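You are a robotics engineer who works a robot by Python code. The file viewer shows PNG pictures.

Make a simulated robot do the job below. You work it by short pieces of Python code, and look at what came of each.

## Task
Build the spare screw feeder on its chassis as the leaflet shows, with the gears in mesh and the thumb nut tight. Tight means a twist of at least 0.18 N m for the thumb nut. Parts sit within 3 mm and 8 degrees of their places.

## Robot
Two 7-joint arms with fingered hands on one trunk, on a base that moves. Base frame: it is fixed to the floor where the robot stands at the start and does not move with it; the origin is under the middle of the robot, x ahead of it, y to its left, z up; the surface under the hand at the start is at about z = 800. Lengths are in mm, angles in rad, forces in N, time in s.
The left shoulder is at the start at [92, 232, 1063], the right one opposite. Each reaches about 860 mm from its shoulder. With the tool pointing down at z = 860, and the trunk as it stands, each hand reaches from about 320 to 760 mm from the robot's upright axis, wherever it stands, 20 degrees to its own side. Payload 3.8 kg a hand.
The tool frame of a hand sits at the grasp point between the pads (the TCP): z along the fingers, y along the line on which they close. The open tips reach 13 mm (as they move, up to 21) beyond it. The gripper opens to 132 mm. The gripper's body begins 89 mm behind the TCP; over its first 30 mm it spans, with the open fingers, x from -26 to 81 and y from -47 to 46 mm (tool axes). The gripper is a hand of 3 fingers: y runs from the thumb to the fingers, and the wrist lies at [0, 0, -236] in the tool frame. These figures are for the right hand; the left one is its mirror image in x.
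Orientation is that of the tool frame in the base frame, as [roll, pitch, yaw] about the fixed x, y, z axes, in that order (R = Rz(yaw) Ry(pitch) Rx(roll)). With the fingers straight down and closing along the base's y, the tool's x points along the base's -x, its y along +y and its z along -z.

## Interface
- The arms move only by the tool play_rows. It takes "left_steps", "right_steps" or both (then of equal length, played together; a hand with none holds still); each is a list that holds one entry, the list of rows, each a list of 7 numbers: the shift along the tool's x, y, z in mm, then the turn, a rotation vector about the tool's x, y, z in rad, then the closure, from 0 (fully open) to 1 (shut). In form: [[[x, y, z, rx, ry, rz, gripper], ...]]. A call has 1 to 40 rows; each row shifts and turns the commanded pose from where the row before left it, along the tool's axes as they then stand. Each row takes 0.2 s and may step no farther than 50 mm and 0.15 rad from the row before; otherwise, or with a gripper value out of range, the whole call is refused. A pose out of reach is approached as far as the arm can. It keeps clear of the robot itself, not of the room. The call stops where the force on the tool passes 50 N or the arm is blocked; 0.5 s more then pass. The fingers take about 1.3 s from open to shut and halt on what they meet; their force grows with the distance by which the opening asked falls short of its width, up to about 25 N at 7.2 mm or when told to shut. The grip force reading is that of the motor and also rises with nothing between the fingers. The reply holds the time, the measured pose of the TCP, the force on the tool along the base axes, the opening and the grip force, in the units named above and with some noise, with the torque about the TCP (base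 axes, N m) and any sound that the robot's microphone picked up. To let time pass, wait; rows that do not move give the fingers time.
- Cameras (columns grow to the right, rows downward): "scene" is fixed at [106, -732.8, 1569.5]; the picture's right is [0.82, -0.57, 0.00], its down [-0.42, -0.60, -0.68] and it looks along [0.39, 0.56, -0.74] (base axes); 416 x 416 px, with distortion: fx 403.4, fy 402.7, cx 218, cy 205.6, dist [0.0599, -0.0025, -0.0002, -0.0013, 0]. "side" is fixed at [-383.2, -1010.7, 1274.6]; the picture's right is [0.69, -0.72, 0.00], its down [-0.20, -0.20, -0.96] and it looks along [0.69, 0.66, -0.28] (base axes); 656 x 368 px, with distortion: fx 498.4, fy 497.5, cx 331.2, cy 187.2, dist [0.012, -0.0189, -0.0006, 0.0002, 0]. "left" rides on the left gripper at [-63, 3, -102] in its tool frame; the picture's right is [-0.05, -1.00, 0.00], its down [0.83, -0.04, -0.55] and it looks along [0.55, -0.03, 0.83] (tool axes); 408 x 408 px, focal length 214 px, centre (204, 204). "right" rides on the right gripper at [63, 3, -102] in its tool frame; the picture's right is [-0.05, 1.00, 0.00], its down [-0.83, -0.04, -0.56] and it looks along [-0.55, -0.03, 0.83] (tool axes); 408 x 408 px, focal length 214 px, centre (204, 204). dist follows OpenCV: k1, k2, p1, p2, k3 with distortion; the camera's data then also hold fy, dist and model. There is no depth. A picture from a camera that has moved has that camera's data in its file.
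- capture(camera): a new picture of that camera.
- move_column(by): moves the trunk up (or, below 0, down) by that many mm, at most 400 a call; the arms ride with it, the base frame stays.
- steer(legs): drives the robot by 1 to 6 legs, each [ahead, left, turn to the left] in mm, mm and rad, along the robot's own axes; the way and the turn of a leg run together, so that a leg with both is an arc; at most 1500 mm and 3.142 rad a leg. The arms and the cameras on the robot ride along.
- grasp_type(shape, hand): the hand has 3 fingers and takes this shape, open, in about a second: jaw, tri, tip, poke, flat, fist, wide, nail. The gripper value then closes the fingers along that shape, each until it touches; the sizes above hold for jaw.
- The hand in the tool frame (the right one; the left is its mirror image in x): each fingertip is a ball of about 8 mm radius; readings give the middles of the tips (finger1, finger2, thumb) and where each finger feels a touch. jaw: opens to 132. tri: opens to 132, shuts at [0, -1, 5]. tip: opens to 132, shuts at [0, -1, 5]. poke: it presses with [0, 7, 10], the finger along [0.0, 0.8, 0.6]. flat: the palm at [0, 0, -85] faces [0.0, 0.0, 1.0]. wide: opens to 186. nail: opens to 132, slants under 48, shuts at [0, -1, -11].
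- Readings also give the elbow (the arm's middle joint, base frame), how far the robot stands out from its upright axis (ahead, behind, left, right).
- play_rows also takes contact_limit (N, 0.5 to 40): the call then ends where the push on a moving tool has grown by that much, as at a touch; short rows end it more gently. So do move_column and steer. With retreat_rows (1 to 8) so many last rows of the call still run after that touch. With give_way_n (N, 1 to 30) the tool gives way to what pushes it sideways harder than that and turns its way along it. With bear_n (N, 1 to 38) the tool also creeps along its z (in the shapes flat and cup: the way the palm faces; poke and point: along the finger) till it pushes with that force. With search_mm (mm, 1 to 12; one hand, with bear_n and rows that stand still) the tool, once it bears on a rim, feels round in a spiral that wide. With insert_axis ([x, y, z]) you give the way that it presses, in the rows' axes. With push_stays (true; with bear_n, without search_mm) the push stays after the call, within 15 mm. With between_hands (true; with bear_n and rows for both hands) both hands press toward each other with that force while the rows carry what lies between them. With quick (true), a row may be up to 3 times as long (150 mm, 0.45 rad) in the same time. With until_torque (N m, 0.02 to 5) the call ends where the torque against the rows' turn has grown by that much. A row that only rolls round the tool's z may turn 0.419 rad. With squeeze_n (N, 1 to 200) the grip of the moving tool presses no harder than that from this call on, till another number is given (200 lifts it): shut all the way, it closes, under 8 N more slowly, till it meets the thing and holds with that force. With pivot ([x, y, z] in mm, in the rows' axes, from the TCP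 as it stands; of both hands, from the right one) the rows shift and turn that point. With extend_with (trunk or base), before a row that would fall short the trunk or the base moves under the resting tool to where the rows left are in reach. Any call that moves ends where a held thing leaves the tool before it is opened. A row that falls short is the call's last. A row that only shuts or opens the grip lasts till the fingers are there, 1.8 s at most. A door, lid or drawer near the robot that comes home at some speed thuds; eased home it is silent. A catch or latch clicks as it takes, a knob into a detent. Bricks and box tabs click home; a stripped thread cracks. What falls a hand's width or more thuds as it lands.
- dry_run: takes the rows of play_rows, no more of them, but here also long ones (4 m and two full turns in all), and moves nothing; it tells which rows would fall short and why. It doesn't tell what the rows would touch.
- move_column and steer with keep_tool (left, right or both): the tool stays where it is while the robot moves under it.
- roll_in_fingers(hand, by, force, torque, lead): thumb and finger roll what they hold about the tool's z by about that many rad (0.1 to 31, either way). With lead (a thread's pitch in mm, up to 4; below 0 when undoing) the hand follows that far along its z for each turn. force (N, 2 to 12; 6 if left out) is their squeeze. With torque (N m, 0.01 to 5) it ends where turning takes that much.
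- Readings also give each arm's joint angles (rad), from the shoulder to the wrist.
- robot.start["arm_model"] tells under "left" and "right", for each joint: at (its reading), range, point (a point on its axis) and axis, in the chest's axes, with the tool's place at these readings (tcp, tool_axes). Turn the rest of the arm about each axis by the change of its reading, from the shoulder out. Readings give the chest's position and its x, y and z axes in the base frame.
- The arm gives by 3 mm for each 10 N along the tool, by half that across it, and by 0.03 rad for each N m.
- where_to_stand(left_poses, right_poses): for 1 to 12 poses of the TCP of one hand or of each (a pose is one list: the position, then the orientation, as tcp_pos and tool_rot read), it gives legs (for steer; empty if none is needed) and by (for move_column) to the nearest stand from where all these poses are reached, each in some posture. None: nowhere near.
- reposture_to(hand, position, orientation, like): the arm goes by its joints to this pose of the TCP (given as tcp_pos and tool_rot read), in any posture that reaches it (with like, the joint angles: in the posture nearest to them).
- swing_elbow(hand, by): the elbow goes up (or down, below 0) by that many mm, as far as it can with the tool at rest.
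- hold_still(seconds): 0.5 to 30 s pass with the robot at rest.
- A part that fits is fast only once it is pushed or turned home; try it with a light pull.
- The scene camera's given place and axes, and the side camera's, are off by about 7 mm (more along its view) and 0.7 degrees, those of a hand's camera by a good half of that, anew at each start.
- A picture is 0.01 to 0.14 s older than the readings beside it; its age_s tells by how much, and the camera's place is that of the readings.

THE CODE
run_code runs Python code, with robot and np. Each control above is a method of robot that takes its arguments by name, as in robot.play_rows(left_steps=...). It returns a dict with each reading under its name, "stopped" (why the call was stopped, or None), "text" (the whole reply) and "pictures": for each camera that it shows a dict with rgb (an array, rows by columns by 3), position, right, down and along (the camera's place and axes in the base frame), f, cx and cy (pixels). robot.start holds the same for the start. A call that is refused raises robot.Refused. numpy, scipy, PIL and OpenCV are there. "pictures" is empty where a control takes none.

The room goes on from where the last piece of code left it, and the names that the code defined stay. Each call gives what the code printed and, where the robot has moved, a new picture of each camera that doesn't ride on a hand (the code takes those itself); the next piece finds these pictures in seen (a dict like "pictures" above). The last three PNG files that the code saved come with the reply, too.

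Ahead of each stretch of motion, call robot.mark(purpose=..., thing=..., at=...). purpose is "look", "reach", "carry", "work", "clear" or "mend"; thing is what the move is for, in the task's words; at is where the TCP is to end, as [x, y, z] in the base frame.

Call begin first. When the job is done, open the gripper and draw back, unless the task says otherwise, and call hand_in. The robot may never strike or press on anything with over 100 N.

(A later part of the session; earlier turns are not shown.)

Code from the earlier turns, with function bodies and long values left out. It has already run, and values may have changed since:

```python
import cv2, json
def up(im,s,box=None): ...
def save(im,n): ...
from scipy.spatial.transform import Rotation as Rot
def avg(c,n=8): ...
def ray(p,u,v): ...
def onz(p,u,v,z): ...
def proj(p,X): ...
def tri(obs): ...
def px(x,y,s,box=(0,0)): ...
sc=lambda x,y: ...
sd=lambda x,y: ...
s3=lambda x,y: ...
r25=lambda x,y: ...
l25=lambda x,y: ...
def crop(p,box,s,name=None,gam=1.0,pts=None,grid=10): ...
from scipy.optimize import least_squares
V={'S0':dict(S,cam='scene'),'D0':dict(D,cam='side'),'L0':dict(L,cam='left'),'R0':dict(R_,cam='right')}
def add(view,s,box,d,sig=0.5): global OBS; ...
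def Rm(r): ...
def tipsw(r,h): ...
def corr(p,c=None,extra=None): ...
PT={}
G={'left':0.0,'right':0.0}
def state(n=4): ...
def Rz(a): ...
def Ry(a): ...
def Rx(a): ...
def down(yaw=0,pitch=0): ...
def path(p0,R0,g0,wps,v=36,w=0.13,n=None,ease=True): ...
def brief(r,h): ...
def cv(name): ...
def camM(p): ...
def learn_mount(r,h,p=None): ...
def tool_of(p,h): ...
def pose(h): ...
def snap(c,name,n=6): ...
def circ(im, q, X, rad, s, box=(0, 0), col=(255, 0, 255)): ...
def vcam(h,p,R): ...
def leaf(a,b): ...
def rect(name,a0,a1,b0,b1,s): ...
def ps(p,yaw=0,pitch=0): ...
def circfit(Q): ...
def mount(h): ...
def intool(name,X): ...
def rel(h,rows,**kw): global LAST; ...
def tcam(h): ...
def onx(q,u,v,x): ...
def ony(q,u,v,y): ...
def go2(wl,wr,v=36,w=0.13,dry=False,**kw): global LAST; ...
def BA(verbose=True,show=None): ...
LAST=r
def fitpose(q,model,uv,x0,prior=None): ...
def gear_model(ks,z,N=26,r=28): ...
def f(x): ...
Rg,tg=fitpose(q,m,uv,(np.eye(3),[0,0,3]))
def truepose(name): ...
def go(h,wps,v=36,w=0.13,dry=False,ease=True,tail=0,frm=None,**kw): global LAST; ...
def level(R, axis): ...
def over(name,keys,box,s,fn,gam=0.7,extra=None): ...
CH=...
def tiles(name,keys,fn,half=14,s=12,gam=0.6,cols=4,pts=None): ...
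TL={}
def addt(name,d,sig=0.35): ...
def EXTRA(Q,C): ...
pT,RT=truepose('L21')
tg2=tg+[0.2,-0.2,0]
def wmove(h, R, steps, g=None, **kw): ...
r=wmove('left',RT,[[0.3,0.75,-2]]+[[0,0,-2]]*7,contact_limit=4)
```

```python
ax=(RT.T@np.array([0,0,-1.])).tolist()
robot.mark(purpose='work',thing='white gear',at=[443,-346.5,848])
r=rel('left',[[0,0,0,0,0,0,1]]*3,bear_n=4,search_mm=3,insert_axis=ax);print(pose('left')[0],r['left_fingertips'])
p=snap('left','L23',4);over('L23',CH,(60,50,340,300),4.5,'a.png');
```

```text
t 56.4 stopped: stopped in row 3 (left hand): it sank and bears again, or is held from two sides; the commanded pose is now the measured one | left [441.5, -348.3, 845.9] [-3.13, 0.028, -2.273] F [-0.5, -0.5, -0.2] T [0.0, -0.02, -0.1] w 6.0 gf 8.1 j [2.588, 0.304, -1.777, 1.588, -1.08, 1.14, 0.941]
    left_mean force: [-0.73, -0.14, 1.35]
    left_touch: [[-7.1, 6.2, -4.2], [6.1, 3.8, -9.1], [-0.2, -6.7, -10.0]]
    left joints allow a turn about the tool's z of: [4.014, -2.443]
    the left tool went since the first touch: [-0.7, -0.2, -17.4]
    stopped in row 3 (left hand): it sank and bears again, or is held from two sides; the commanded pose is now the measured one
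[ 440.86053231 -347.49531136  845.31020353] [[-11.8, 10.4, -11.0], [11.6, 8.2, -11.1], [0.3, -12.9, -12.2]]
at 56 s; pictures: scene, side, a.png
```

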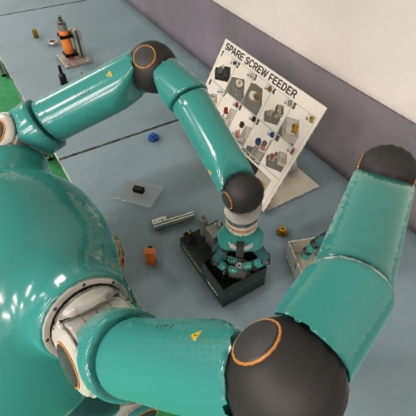

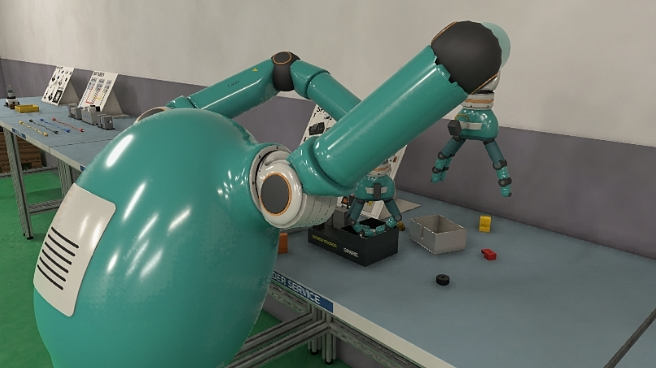

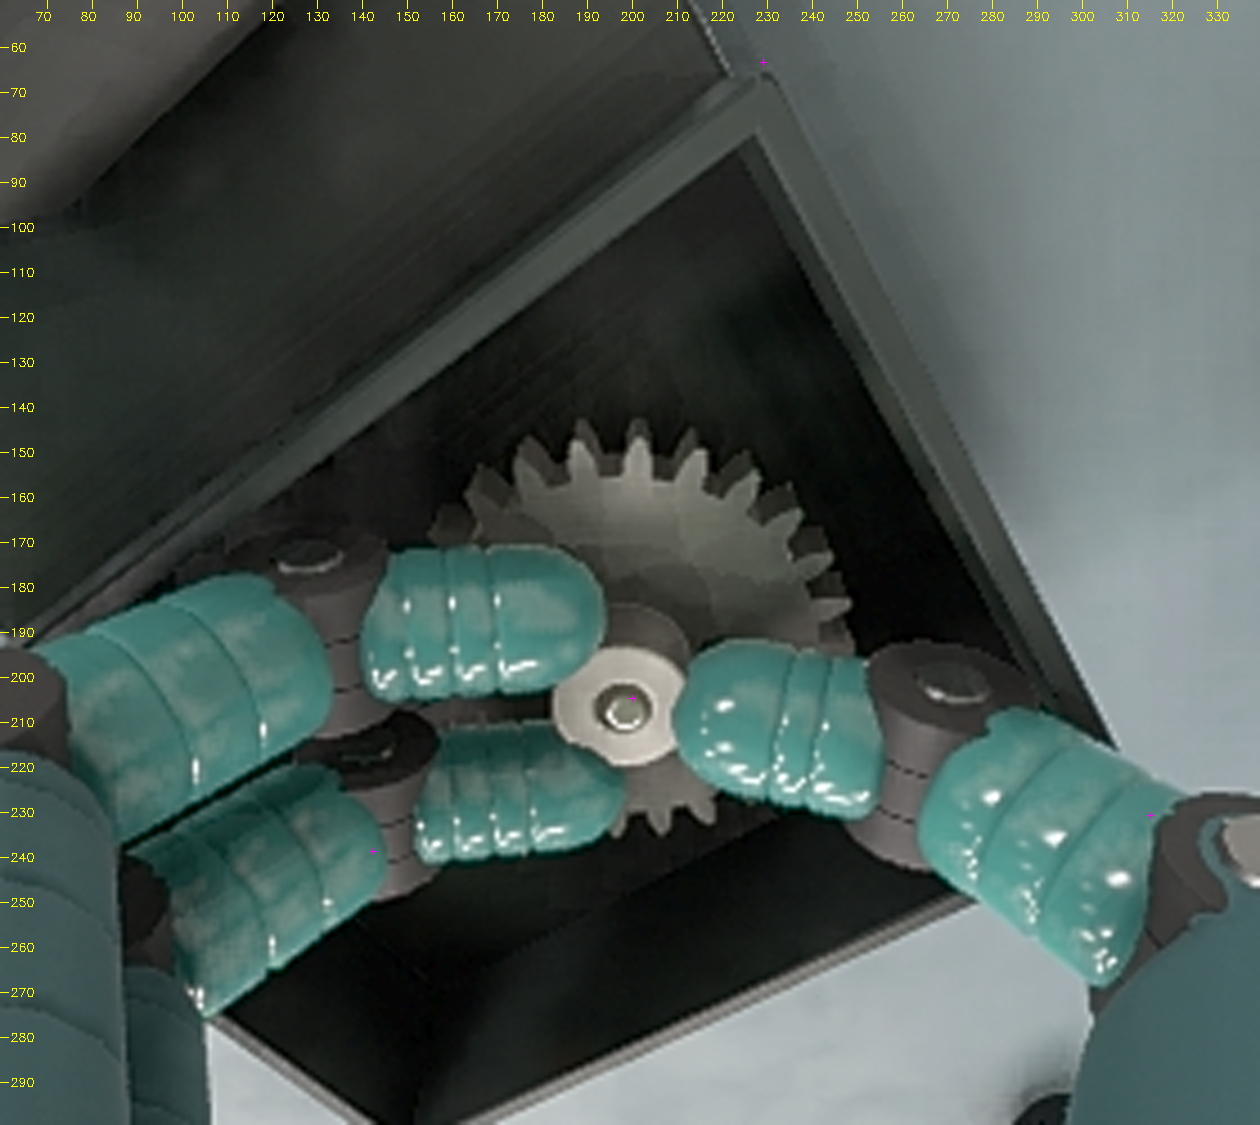

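```python
p0,R0=pose('left')
robot.mark(purpose='clear',thing='white gear',at=[432,-335,925])
r=rel('left',[[*(R0.T@[0,0,-1]),0,0,0,0.895]]+[[0,0,0,0,0,0,0.895]]);print(r['left_fingertips'])
r=go('left',[(p0+[0,0,25],None,None),(p0+[0,0,45],down(52),0.86),([425,-365,935],down(62),0.83)],v=20)
p=snap('left','L24',6);over('L24',CH,(60,20,340,270),4.5,'a.png');
```

```text
t 57.3 stopped: None | left [439.7, -347.7, 844.6] [-3.128, 0.029, -2.272] F [-2.1, 0.4, 2.6] T [-0.03, -0.09, -0.1] w 10.8 gf 0.1 j [2.588, 0.304, -1.777, 1.592, -1.084, 1.136, 0.944]
    left_touch: [[-18.4, 46.5, -22.5], [19.2, 31.2, -14.0], [-5.0, -48.1, -22.3]]
    left joints allow a turn about the tool's z of: [4.014, -2.443]
[[-11.9, 14.8, -10.3], [12.5, 10.6, -11.4], [0.2, -14.7, -12.6]]
t 59.0 stopped: None | left [426.1, -366.1, 934.4] [3.14, 0.0, -2.062] F [-0.1, 0.5, -0.1] T [0.0, -0.01, -0.01] w 21.5 gf 0.1 j [2.709, 0.325, -1.676, 1.487, -0.916, 1.292, 1.077]
    left joints allow a turn about the tool's z of: [4.189, -2.094]
at 59 s; pictures: scene, side, a.png
```

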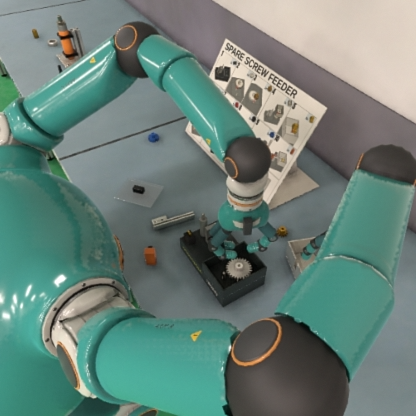

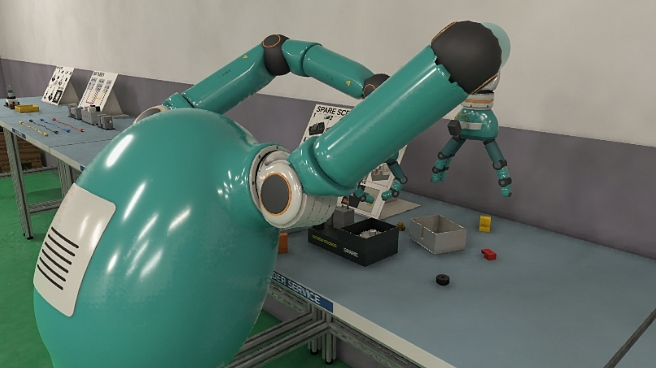

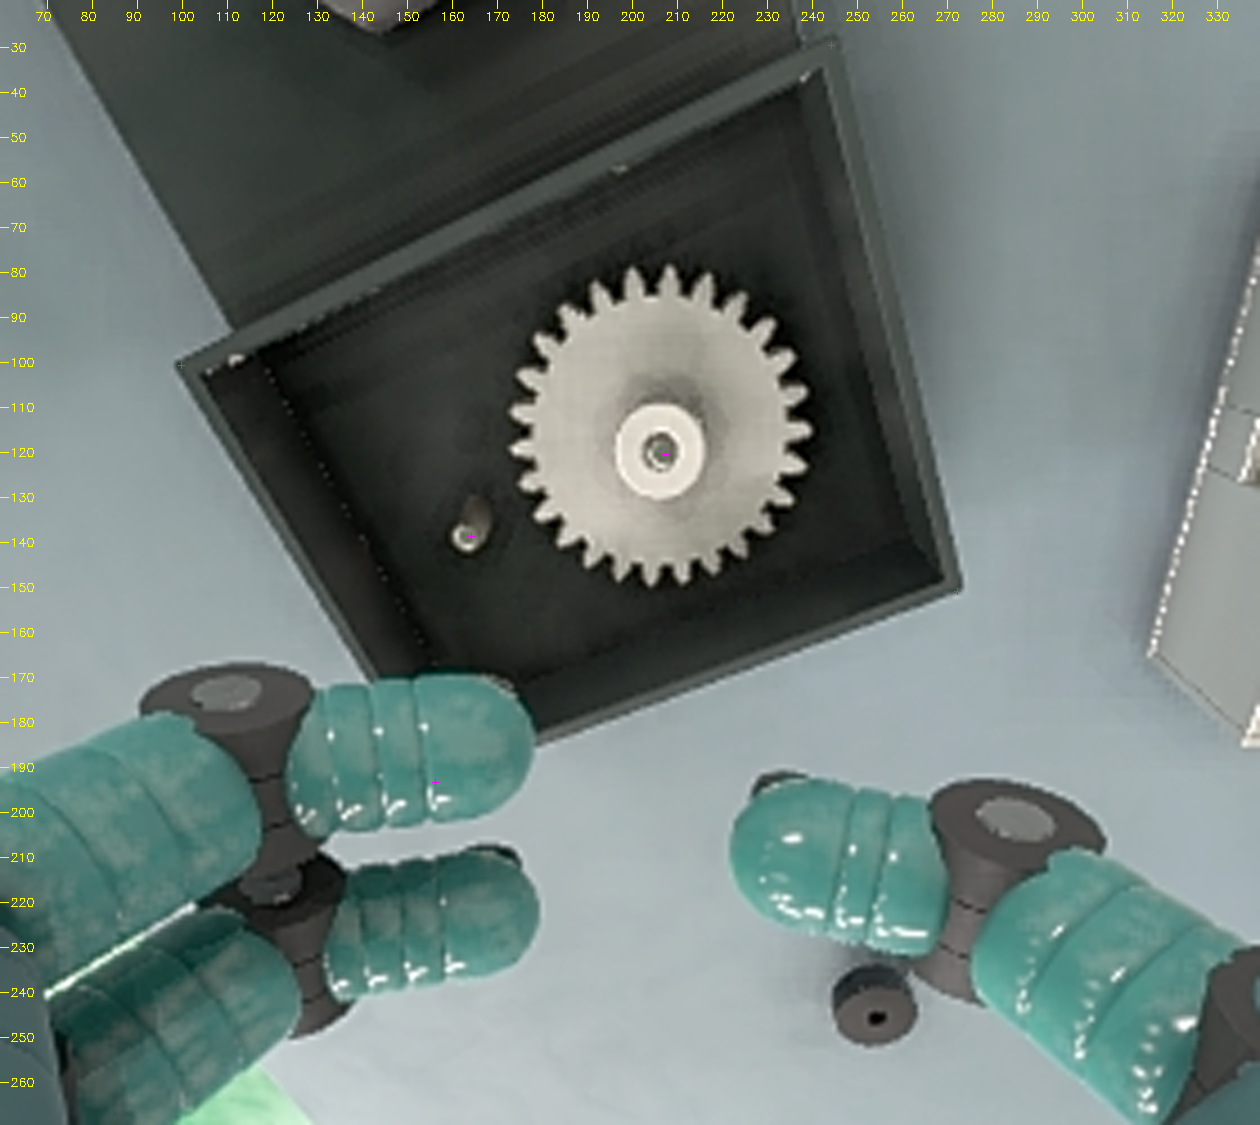

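```python
tiles('L24',['cC','cD','cE','pin1','pin2','blk','h4b','nut'],'a.png',cols=4,half=12)
crop(V['L24'],(150,70,250,160),12,'b.png',0.8);
```

```text
at 59 s; pictures: a.png, b.png
```

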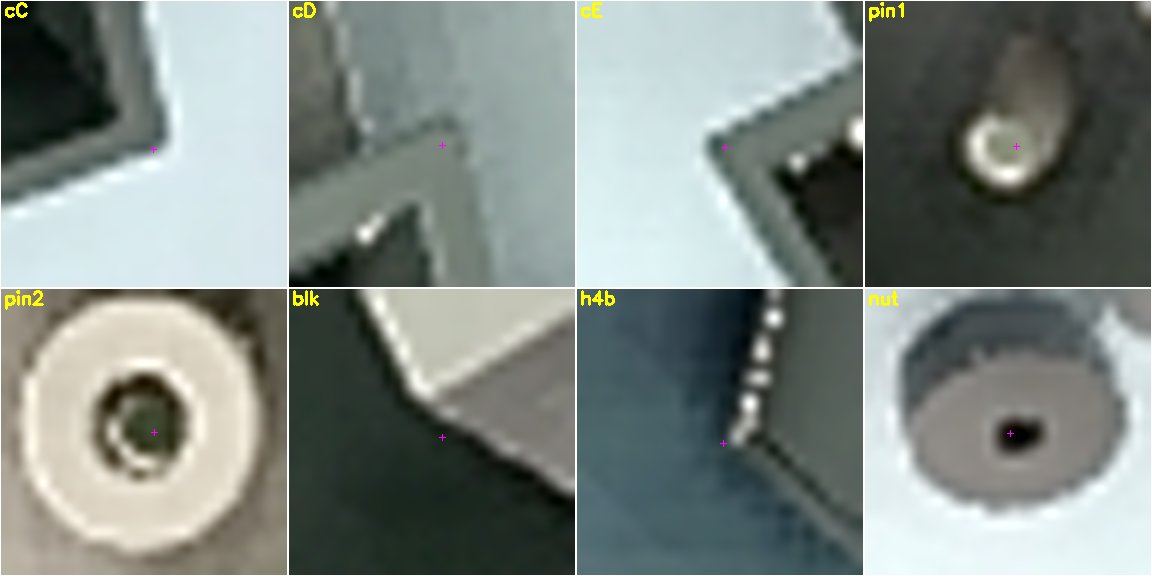

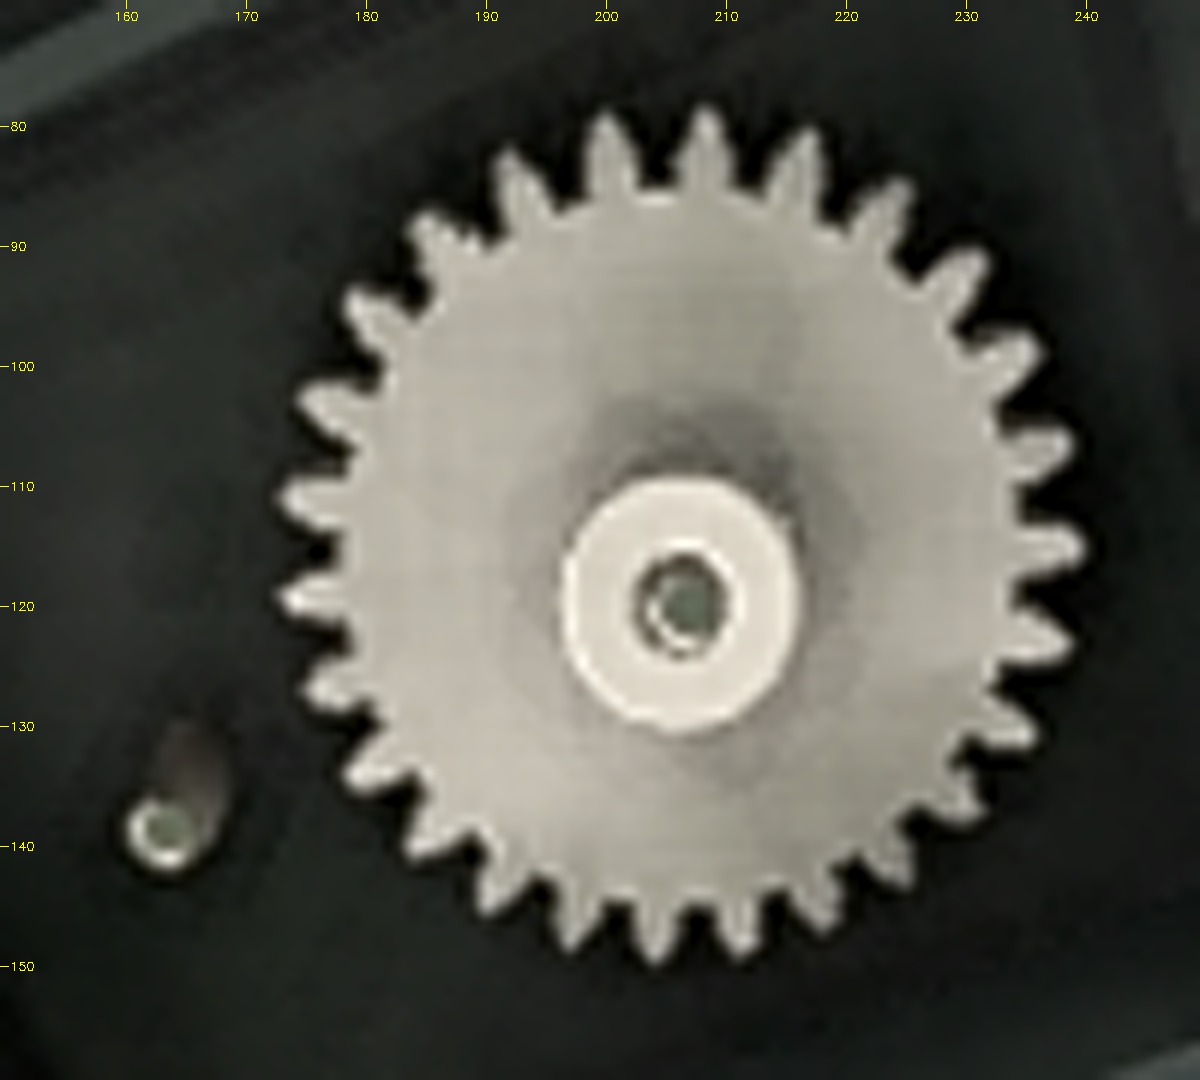

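```python
addt('L24',dict(cC=(171,146),cD=(457,117),cE=(702,143),pin1=(1006,149),pin2=(147,423),blk=(424,403),h4b=(731,443),nut=(1019,434)))
V['L24']['loose']=2
BA(show=CH+['cA'])
q=cv('L24')
tl=[(706,104),(812,128),(905,180),(984,252),(1040,345),(1074,440),(1086,547),(1072,645),(1032,740),(978,820),(908,885),(828,932),(742,958),(655,965),(568,952),(483,915),(409,855),(345,783),(303,692),(278,598),(276,497),(297,396),(345,292),(418,213),(507,148),(603,113)]
for z in(844,846,848):
    Q=np.array([onz(q,*px(*a,12,(150,70)),z) for a in tl]);c,rr,sd_=circfit(Q)
    ang=np.degrees(np.arctan2(Q[:,1]-c[1],Q[:,0]-c[0]));ph=np.degrees(np.angle(np.mean(np.exp(1j*np.radians(ang)*26))))/26
    print(z,c,rr,sd_,'phase',ph)
print('hub',[onz(q,*px(681,604,12,(150,70)),z).round(1) for z in(854,856,858)])
d=PT['pin1']-PT['pin2'];print('line',np.degrees(np.arctan2(d[1],d[0])))
```

```text
cost 89.74801160777719 325
scene [1.07 0.16 0.08] [ 8.1 -4.5  1.6]
side [-0.4  -0.13 -0.15] [ 2.  -1.8  2.7]
left [0.24 0.47 0.09] [2.  0.4 0.3]
right [-0.16  0.01  0.28] [ 2.   1.  -1.4]
[('cE', 'S0', [0.2, -1.2]), ('f6', 'S0', [-1.1, 0.8]), ('blk', 'D0', [-0.0, 1.3]), ('f5', 'D0', [1.4, -0.7]), ('pinion', 'R0', [-0.0, 1.4])]
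{'L0': [-0.1, -0.2, -0.0], 'R0': [-0.1, -0.1, -0.6], 'L1': [0.1, 0.1, -0.1], 'L2': [-0.0, 0.0, -0.0], 'L3': [0.1, 0.3, -0.1], 'L19': [0.1, -0.3, -0.1], 'R1': [0.2, 0.4, 0.6], 'L20': [-0.7, 1.3, -0.2], 'R2': [0.3, -0.9, 0.0], 'L21': [0.5, -0.3, -0.2], 'L24': [-0.4, -0.8, 2.1]}
cB [374.7, -383.0, 867.5]; cC [482.7, -388.3, 867.4]; cD [486.9, -304.7, 867.5]; cE [378.8, -299.2, 867.5]; cF [384.3, -195.3, 838.5]; cH [492.4, -200.7, 838.5]; blk [426.3, -273.5, 886.6]; blk2 [428.0, -236.8, 886.6]; blk3 [461.9, -238.3, 886.6]; blk4 [459.6, -275.0, 886.6]; stud [449.5, -262.7, 919.1]; spin [450.5, -244.6, 893.7]; pin1 [404.0, -344.2, 858.0]; pin2 [442.9, -345.8, 858.0]; post [436.6, -216.7, 909.3]; sock1 [391.4, -203.3, 858.9]; sock2 [408.6, -204.2, 858.9]; sock3 [390.4, -226.5, 858.9]; sock4 [407.4, -226.8, 858.9]; cA [374.7, -383.0, 802.6]
844 [ 442.05 -346.34] 28.46 0.12 phase 6.316077848183696
846 [ 442.19 -345.95] 28.16 0.12 phase 6.316026211449612
848 [ 442.33 -345.57] 27.87 0.12 phase 6.31603896281827
hub [array([ 442.1, -346.3,  854. ]), array([ 442.2, -345.9,  856. ]), array([ 442.3, -345.5,  858. ])]
line 177.62864479833883
at 59 s; pictures: none, as the robot has not moved
```

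```python
wl=[([415,-300,955],down(80),None),([405,-190,950],down(125),None),([400,-110,900],down(168.4),0.83)]
wr=[([560,-430,960],down(15),0.8),([608,-310,905],down(28),0.83),([613,-298,860],down(30),0.83)]
go2(wl,wr,v=34,w=0.14,dry=True)
```

```text
15 right hand would fall short: row 9, 10, 11, 12, 13, 14 (row 9: joint 2 at its end (1 is at the shoulder); short by 19.0 mm and 0.035 rad; another posture of the arm reaches the last pose; with extend_with the robot looks for a place from which the rows are in reach)
left fingertips at the last pose, as now bent (base frame): [[383.0, -127.0, 911.0], [407.0, -131.0, 911.0], [403.0, -91.0, 912.0]]
right fingertips at the last pose, as now bent (base frame): [[564.0, -240.0, 854.0], [585.0, -228.0, 854.0], [650.0, -363.0, 855.0]]
at 59 s; pictures: scene, side
```

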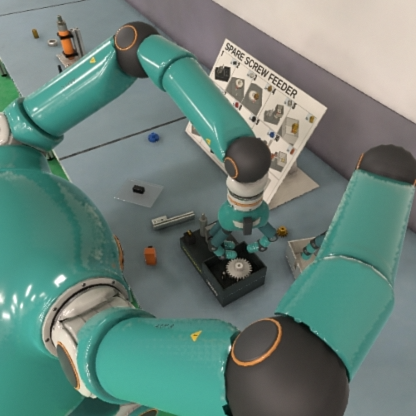

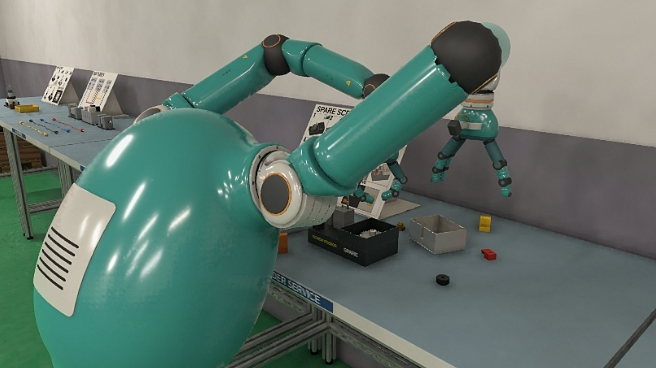

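```python
AM=robot.start['arm_model']
def fk(h,q,chest=None):
    m=AM[h];R=np.eye(3);t=np.zeros(3);pts=[]
    for i in range(7):
        a=np.array(m['axis'][i]);p=np.array(m['point'][i]);pts.append(R@p+t)
        Ri=Rot.from_rotvec(a/np.linalg.norm(a)*(q[i]-m['at'][i])).as_matrix()
        t=R@(p-Ri@p)+t;R=R@Ri
    cp,cR=chest or (np.array(LAST['chest position']),np.array(LAST['chest axes']).T)
    return cp+cR@(R@np.array(m['tcp'])+t),cR@R@np.array(m['tool_axes']).T,[cp+cR@p for p in pts]
for h in('left','right'):
    p,R,pts=fk(h,LAST[h+'_joint angles']);print(p,LAST[h+'_tcp_pos'],pts[3],LAST[h+'_elbow'],np.abs(R-Rm(LAST[h+'_tool_rot'])).max())
def ik(h,p,R,q0,elz=None,chest=None):
    lo,hi=np.array(AM[h]['range']).T
    def f(q):
        a,B,pts=fk(h,q,chest);r=[*(a-p),*(300*Rot.from_matrix(B.T@R).as_rotvec()),*(0.5*(q-q0))]
        if elz is not None:r.append(0.2*(pts[3][2]-elz))
        return r
    s=least_squares(f,np.clip(q0,lo+1e-3,hi-1e-3),bounds=(lo,hi));return s.x,np.linalg.norm(s.fun[:6])
rng=np.random.default_rng(0);lo,hi=np.array(AM['right']['range']).T
for p,y in [((613,-298,810),30),((404,-344,850),-25)]:
    print(p);S_=[]
    for i in range(60):
        q,e=ik('right',np.array(p,float),down(y),rng.uniform(lo,hi))
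        if e<1: S_.append((q,fk('right',q)[2][3]))
    S_.sort(key=lambda a:a[0][0])
    for q,el in S_:
        if el[1]<-400: print(q.round(2),el.round(0),round(np.minimum(q-lo,hi-q).min(),2))
```

```text
[ 426.7445903  -365.63622539  935.00848141] [426.1, -366.1, 934.4] [ 402.42305398  -75.60508077 1236.76597116] [402.7, -77.0, 1235.9] 0.002295274789140451
[ 497.94857437 -545.53737754 1000.50900769] [496.7, -545.6, 999.8] [ 224.33342848 -665.96965576 1249.424993  ] [223.2, -665.4, 1245.5] 0.002300799608920554
(613, -298, 810)
[ 1.56  0.63 -0.63  1.56 -2.02  2.01  2.05] [ 443. -516.  932.] 0.0
[ 1.56  0.63 -0.63  1.56 -2.02  2.01  2.05] [ 443. -516.  932.] 0.0
[ 1.56  0.63 -0.63  1.56 -2.02  2.01  2.05] [ 443. -516.  932.] 0.0
[ 1.56  0.63 -0.63  1.55 -2.02  2.01  2.05] [ 443. -516.  932.] 0.0
[ 1.56  0.63 -0.63  1.56  1.12 -2.01 -1.09] [ 443. -516.  932.] 0.0
[ 1.56  0.63 -0.63  1.56  1.12 -2.01 -1.09] [ 443. -516.  932.] 0.0
[ 1.56  0.63 -0.63  1.56  1.12 -2.01 -1.09] [ 443. -516.  932.] 0.0
[ 1.58  0.66 -0.67  1.56  1.16 -1.98 -1.07] [ 444. -521.  940.] 0.03
[ 1.91  0.88 -1.25  1.57  1.56 -1.57 -0.98] [ 454. -551. 1046.] 0.43
[ 1.95  0.89 -1.32  1.57 -1.55  1.53  2.16] [ 454. -551. 1059.] 0.48
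[ 2.17  0.91 -1.65  1.57 -1.36  1.32  2.13] [ 452. -541. 1115.] 0.69
[ 2.18  0.91 -1.66  1.57  1.79 -1.31 -1.01] [ 452. -540. 1116.] 0.69
[ 2.31  0.89 -1.87  1.57 -1.23  1.19  2.09] [ 449. -526. 1149.] 0.66
[ 2.35  0.87 -1.92  1.57  1.95 -1.15 -1.06] [ 447. -521. 1157.] 0.62
[ 2.44  0.84 -2.07  1.57 -1.08  1.07  2.03] [ 444. -506. 1178.] 0.5
[ 2.49  0.81 -2.15  1.56 -1.02  1.02  2.  ] [ 441. -497. 1190.] 0.42
[ 2.7   0.6  -2.57  1.55 -0.53  0.79  1.7 ] [ 423. -426. 1238.] 0.0
[ 2.7   0.6  -2.57  1.55 -0.53  0.79  1.7 ] [ 423. -426. 1238.] 0.0
(404, -344, 850)
[-0.63  2.52  1.3   2.3  -1.28  1.2  -2.81] [ 346. -620. 1186.] 0.04
[-0.53  2.54  1.19  2.3   1.9  -1.14  0.31] [ 341. -613. 1202.] 0.03
[-0.44  2.56  1.09  2.3  -1.21  1.08 -2.86] [ 336. -605. 1216.] 0.0
[-0.43  2.57  1.09  2.3  -1.2   1.08 -2.86] [ 336. -604. 1218.] 0.0
[-0.43  2.57  1.09  2.3  -1.2   1.08 -2.86] [ 336. -604. 1218.] 0.0
[-0.43  2.57  1.09  2.3  -1.2   1.08 -2.86] [ 336. -604. 1218.] 0.0
[-0.43  2.57  1.09  2.3  -1.2   1.08 -2.86] [ 336. -604. 1218.] 0.0
[-0.43  2.57  1.09  2.3   1.94 -1.08  0.28] [ 336. -604. 1218.] 0.0
[-0.43  2.57  1.09  2.3   1.94 -1.08  0.28] [ 336. -604. 1218.] 0.0
[-0.43  2.57  1.09  2.3   1.94 -1.08  0.28] [ 336. -604. 1218.] 0.0
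[ 1.47  0.96 -0.62  2.42  1.62 -2.01  0.55] [ 406. -615.  959.] 0.0
[ 1.47  0.96 -0.62  2.42  1.62 -2.01  0.55] [ 406. -615.  959.] 0.0
[ 1.47  0.96 -0.62  2.42  1.62 -2.01  0.55] [ 406. -615.  959.] 0.0
[ 1.47  0.96 -0.62  2.42 -1.52  2.01 -2.59] [ 406. -615.  959.] 0.0
[ 1.48  0.97 -0.63  2.42  1.62 -2.    0.55] [ 406. -616.  962.] 0.01
[ 1.48  0.97 -0.64  2.42  1.62 -1.99  0.55] [ 406. -617.  963.] 0.01
[ 1.84  1.21 -1.08  2.44 -1.44  1.61 -2.62] [ 400. -643. 1070.] 0.08
[ 1.95  1.25 -1.22  2.44 -1.43  1.53 -2.63] [ 396. -643. 1096.] 0.07
[ 2.11  1.27 -1.41  2.44 -1.41  1.42 -2.65] [ 391. -640. 1127.] 0.07
[ 2.18  1.28 -1.49  2.44  1.74 -1.37  0.48] [ 389. -638. 1140.] 0.07
[ 2.21  1.28 -1.52  2.44  1.75 -1.35  0.48] [ 388. -637. 1146.] 0.07
[ 2.95  1.05 -2.41  2.42 -1.19  0.78 -2.85] [ 347. -555. 1290.] 0.01
[ 2.97  1.03 -2.43  2.42 -1.18  0.76 -2.86] [ 345. -551. 1294.] 0.0
[ 2.97  1.03 -2.43  2.42 -1.18  0.76 -2.86] [ 345. -551. 1294.] 0.0
at 59 s; pictures: none, as the robot has not moved
```

```python
q0=np.array(LAST['right_joint angles'])
for tgt,y in [((590,-360,940),100),((560,-450,960),90),((613,-298,880),100)]:
    q1,e=ik('right',np.array(tgt,float),down(y),np.array([2.2,0.9,-1.65,1.57,-1.36,1.32,1.0]),elz=1170);print(tgt,q1.round(2),e)
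    for s in np.linspace(0,1,9):
        p,R,pts=fk('right',q0+(q1-q0)*s);print('  ',p.round(0),R[:,2].round(2),pts[3].round(0))
go('left',wl,v=34,w=0.14,dry=True)
```

```text
(590, -360, 940) [ 2.33  1.15 -1.54  1.67 -1.22  1.56  0.83] 0.0004074007515806171
   [ 498. -546. 1001.] [ 0. -0. -1.] [ 224. -666. 1249.]
   [ 498. -588.  999.] [ 0.06  0.1  -0.99] [ 199. -702. 1217.]
   [ 504. -603.  979.] [ 0.09  0.21 -0.97] [ 195. -728. 1174.]
   [ 518. -591.  952.] [ 0.08  0.31 -0.95] [ 213. -741. 1133.]
   [ 538. -554.  929.] [ 0.04  0.37 -0.93] [ 250. -739. 1101.]
   [ 557. -502.  915.] [-0.02  0.38 -0.92] [ 297. -722. 1087.]
   [ 572. -444.  913.] [-0.07  0.32 -0.94] [ 346. -690. 1095.]
   [ 581. -395.  921.] [-0.07  0.19 -0.98] [ 385. -647. 1124.]
   [ 590. -360.  940.] [ 0.  0. -1.] [ 408. -597. 1170.]
(560, -450, 960) [ 2.33  1.42 -1.52  1.8  -1.21  1.62  0.89] 0.0006812719741470609
   [ 498. -546. 1001.] [ 0. -0. -1.] [ 224. -666. 1249.]
   [ 493. -586. 1003.] [ 0.05  0.06 -1.  ] [ 198. -696. 1226.]
   [ 492. -605.  991.] [ 0.08  0.14 -0.99] [ 188. -720. 1193.]
   [ 498. -604.  971.] [ 0.07  0.22 -0.97] [ 196. -735. 1160.]
   [ 511. -583.  952.] [ 0.05  0.27 -0.96] [ 219. -740. 1132.]
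   [ 525. -549.  940.] [ 0.01  0.28 -0.96] [ 254. -735. 1117.]
   [ 539. -511.  937.] [-0.03  0.24 -0.97] [ 292. -719. 1118.]
   [ 551. -475.  943.] [-0.04  0.15 -0.99] [ 327. -694. 1136.]
   [ 560. -450.  960.] [ 0.  0. -1.] [ 351. -662. 1170.]
(613, -298, 880) [ 2.37  0.93 -1.75  1.55 -1.19  1.35  0.85] 0.00047027708968789525
   [ 498. -546. 1001.] [ 0. -0. -1.] [ 224. -666. 1249.]
   [ 504. -591.  991.] [ 0.07  0.14 -0.99] [ 200. -707. 1209.]
   [ 517. -604.  960.] [ 0.11  0.28 -0.95] [ 201. -734. 1158.]
   [ 538. -580.  921.] [ 0.09  0.4  -0.91] [ 228. -744. 1109.]
   [ 563. -525.  889.] [ 0.02  0.48 -0.88] [ 275. -734. 1075.]
   [ 582. -453.  869.] [-0.06  0.48 -0.88] [ 332. -704. 1063.]
   [ 593. -382.  862.] [-0.12  0.39 -0.91] [ 385. -658. 1077.]
   [ 600. -327.  864.] [-0.11  0.22 -0.97] [ 424. -600. 1115.]
   [ 613. -298.  880.] [ 0.  0. -1.] [ 438. -535. 1170.]
15 every row is in reach
left fingertips at the last pose, as now bent (base frame): [[383.0, -127.0, 911.0], [407.0, -131.0, 911.0], [403.0, -91.0, 912.0]]
at 59 s; pictures: scene, side
```

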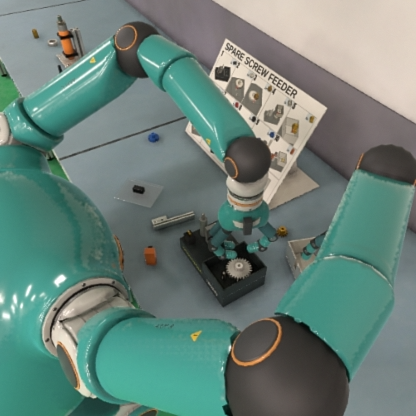

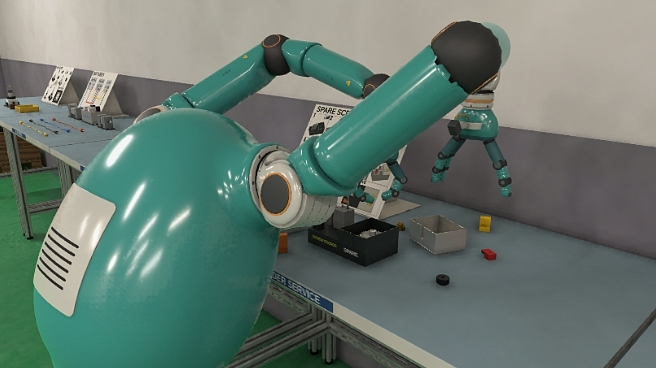

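```python
robot.mark(purpose='reach',thing='rail',at=[400,-110,900])
r=go('left',wl,v=34,w=0.14)
robot.mark(purpose='reach',thing='brass pinion',at=[590,-360,940])
P_=ps((590,-360,940),100)
r=robot.reposture_to(hand='right',position=P_[:3],orientation=P_[3:],like=[2.33,1.15,-1.54,1.67,-1.22,1.56,0.83]);LAST=r;brief(r,'right');print(r['right_elbow'],r['chest position'])
r=robot.grasp_type(shape='nail',hand='right');G['right']=0;LAST=r
snap('left','L25',6);snap('right','R3',6)
crop(V['R3'],(0,0,408,408),3,'a.png',0.8,grid=0);crop(V['L25'],(0,0,408,408),3,'b.png',0.8,grid=0);
```

```text
t 62.4 stopped: None | left [398.0, -110.8, 899.6] [-3.141, 0.0, -0.202] F [-0.7, -0.4, -0.3] T [-0.01, 0.02, 0.01] w 21.5 gf 0.0 j [2.67, 1.096, -1.819, 2.347, -1.143, 1.168, 2.985]
    left joints allow a turn about the tool's z of: [6.109, -0.175]
t 67.1 stopped: None | right [589.9, -358.9, 940.9] [3.137, -0.001, -1.395] F [0.6, 0.1, 0.3] T [0.01, 0.01, 0.0] w 132.0 gf 0.0 j [2.339, 1.143, -1.553, 1.667, -1.216, 1.557, 0.826]
[409.1, -598.5, 1169.3] [104.4, -200.5, 1048.6]
at 68 s; pictures: scene, side, a.png, b.png
```

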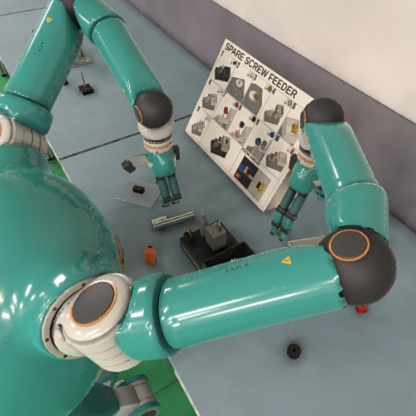

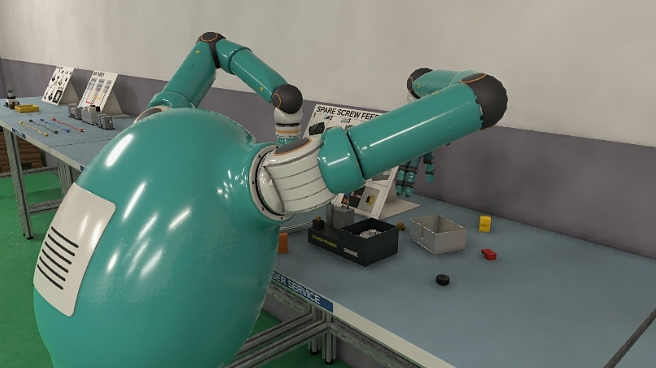

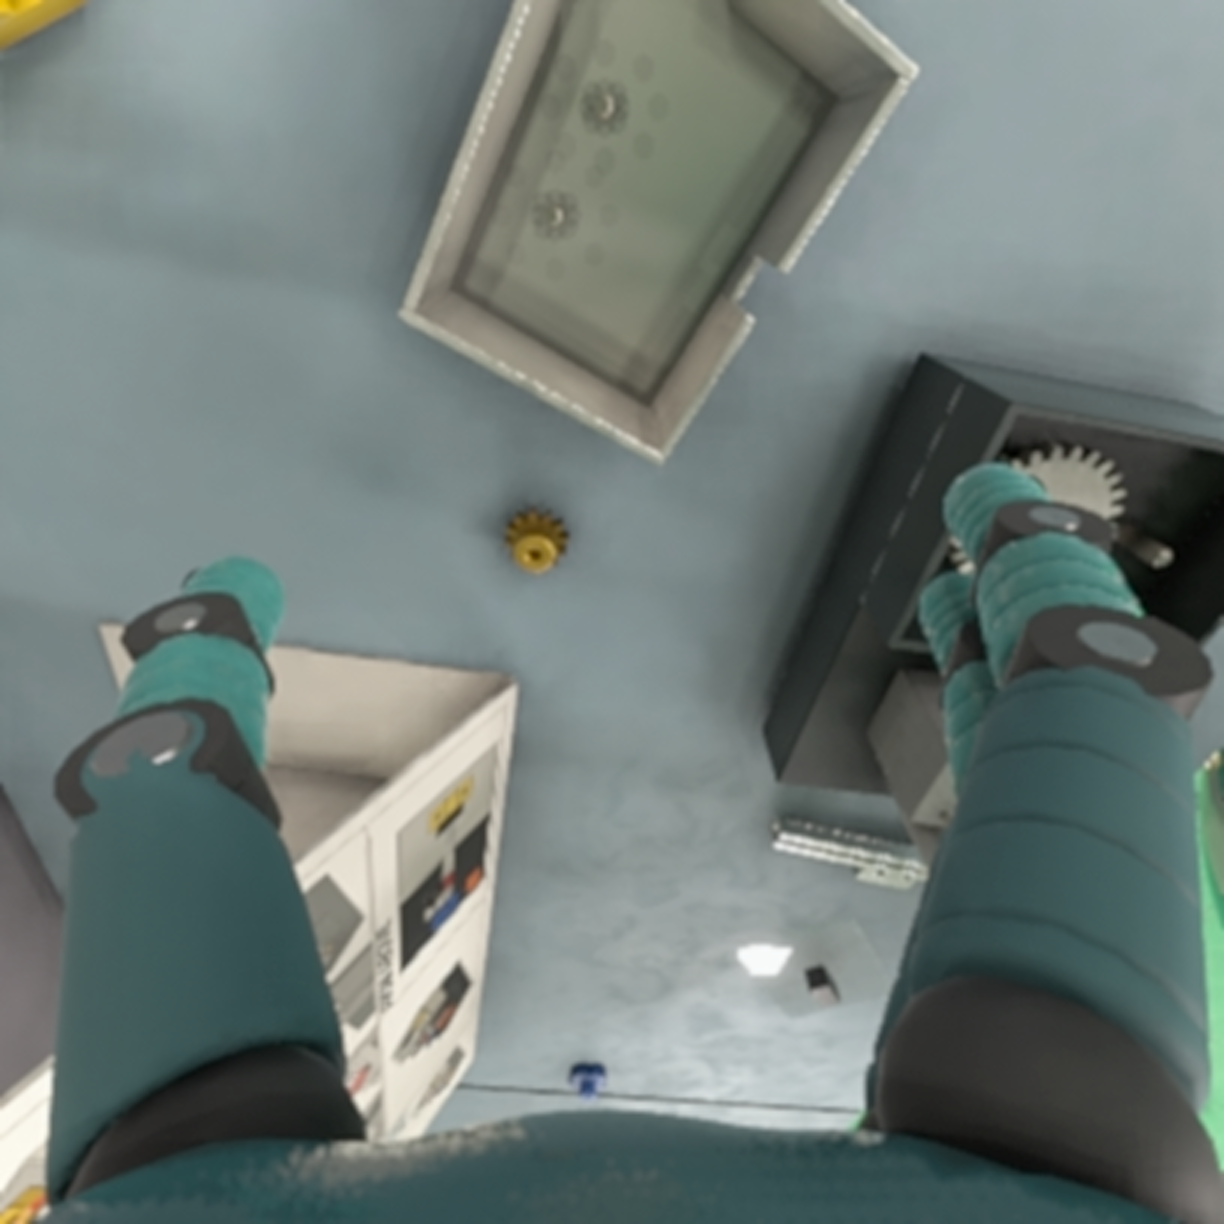

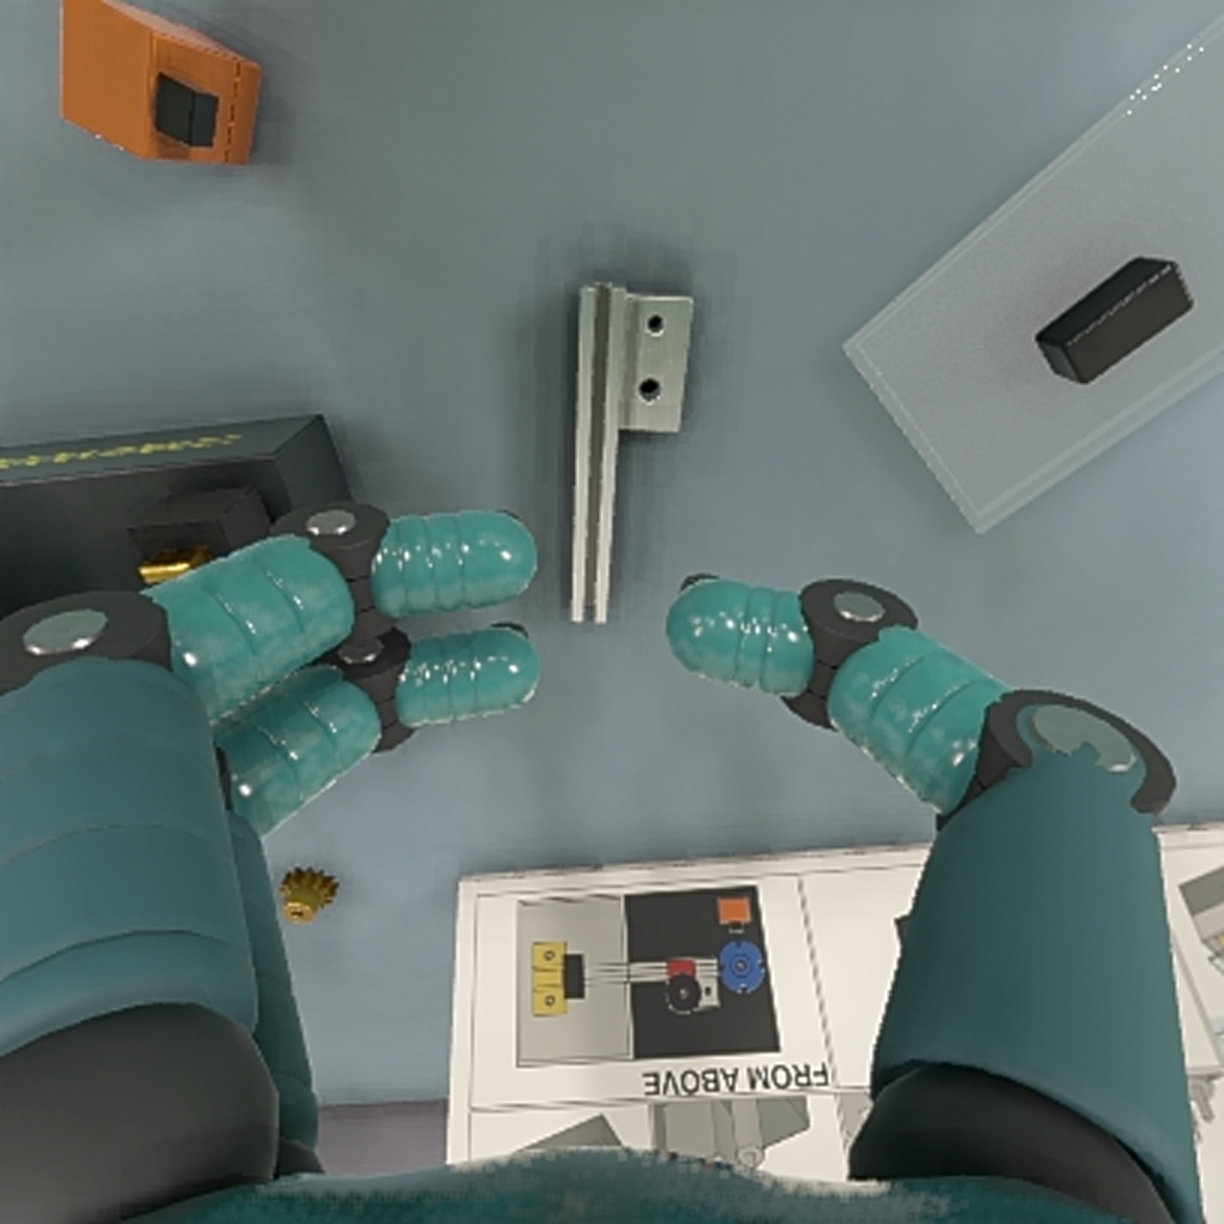

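```python
tiles('R3',['pinion','h1','h2','h4','hp1','hp2','cCb','cC','cHb','cH','lBR','pin1'],'a.png',cols=4,half=12)
tiles('L25',['pinion','railH','railh','railS','railE','cG','cF','lid3','lid2','lBR','f1','f2'],'b.png',cols=4,half=12);
```

```text
at 68 s; pictures: a.png, b.png
```

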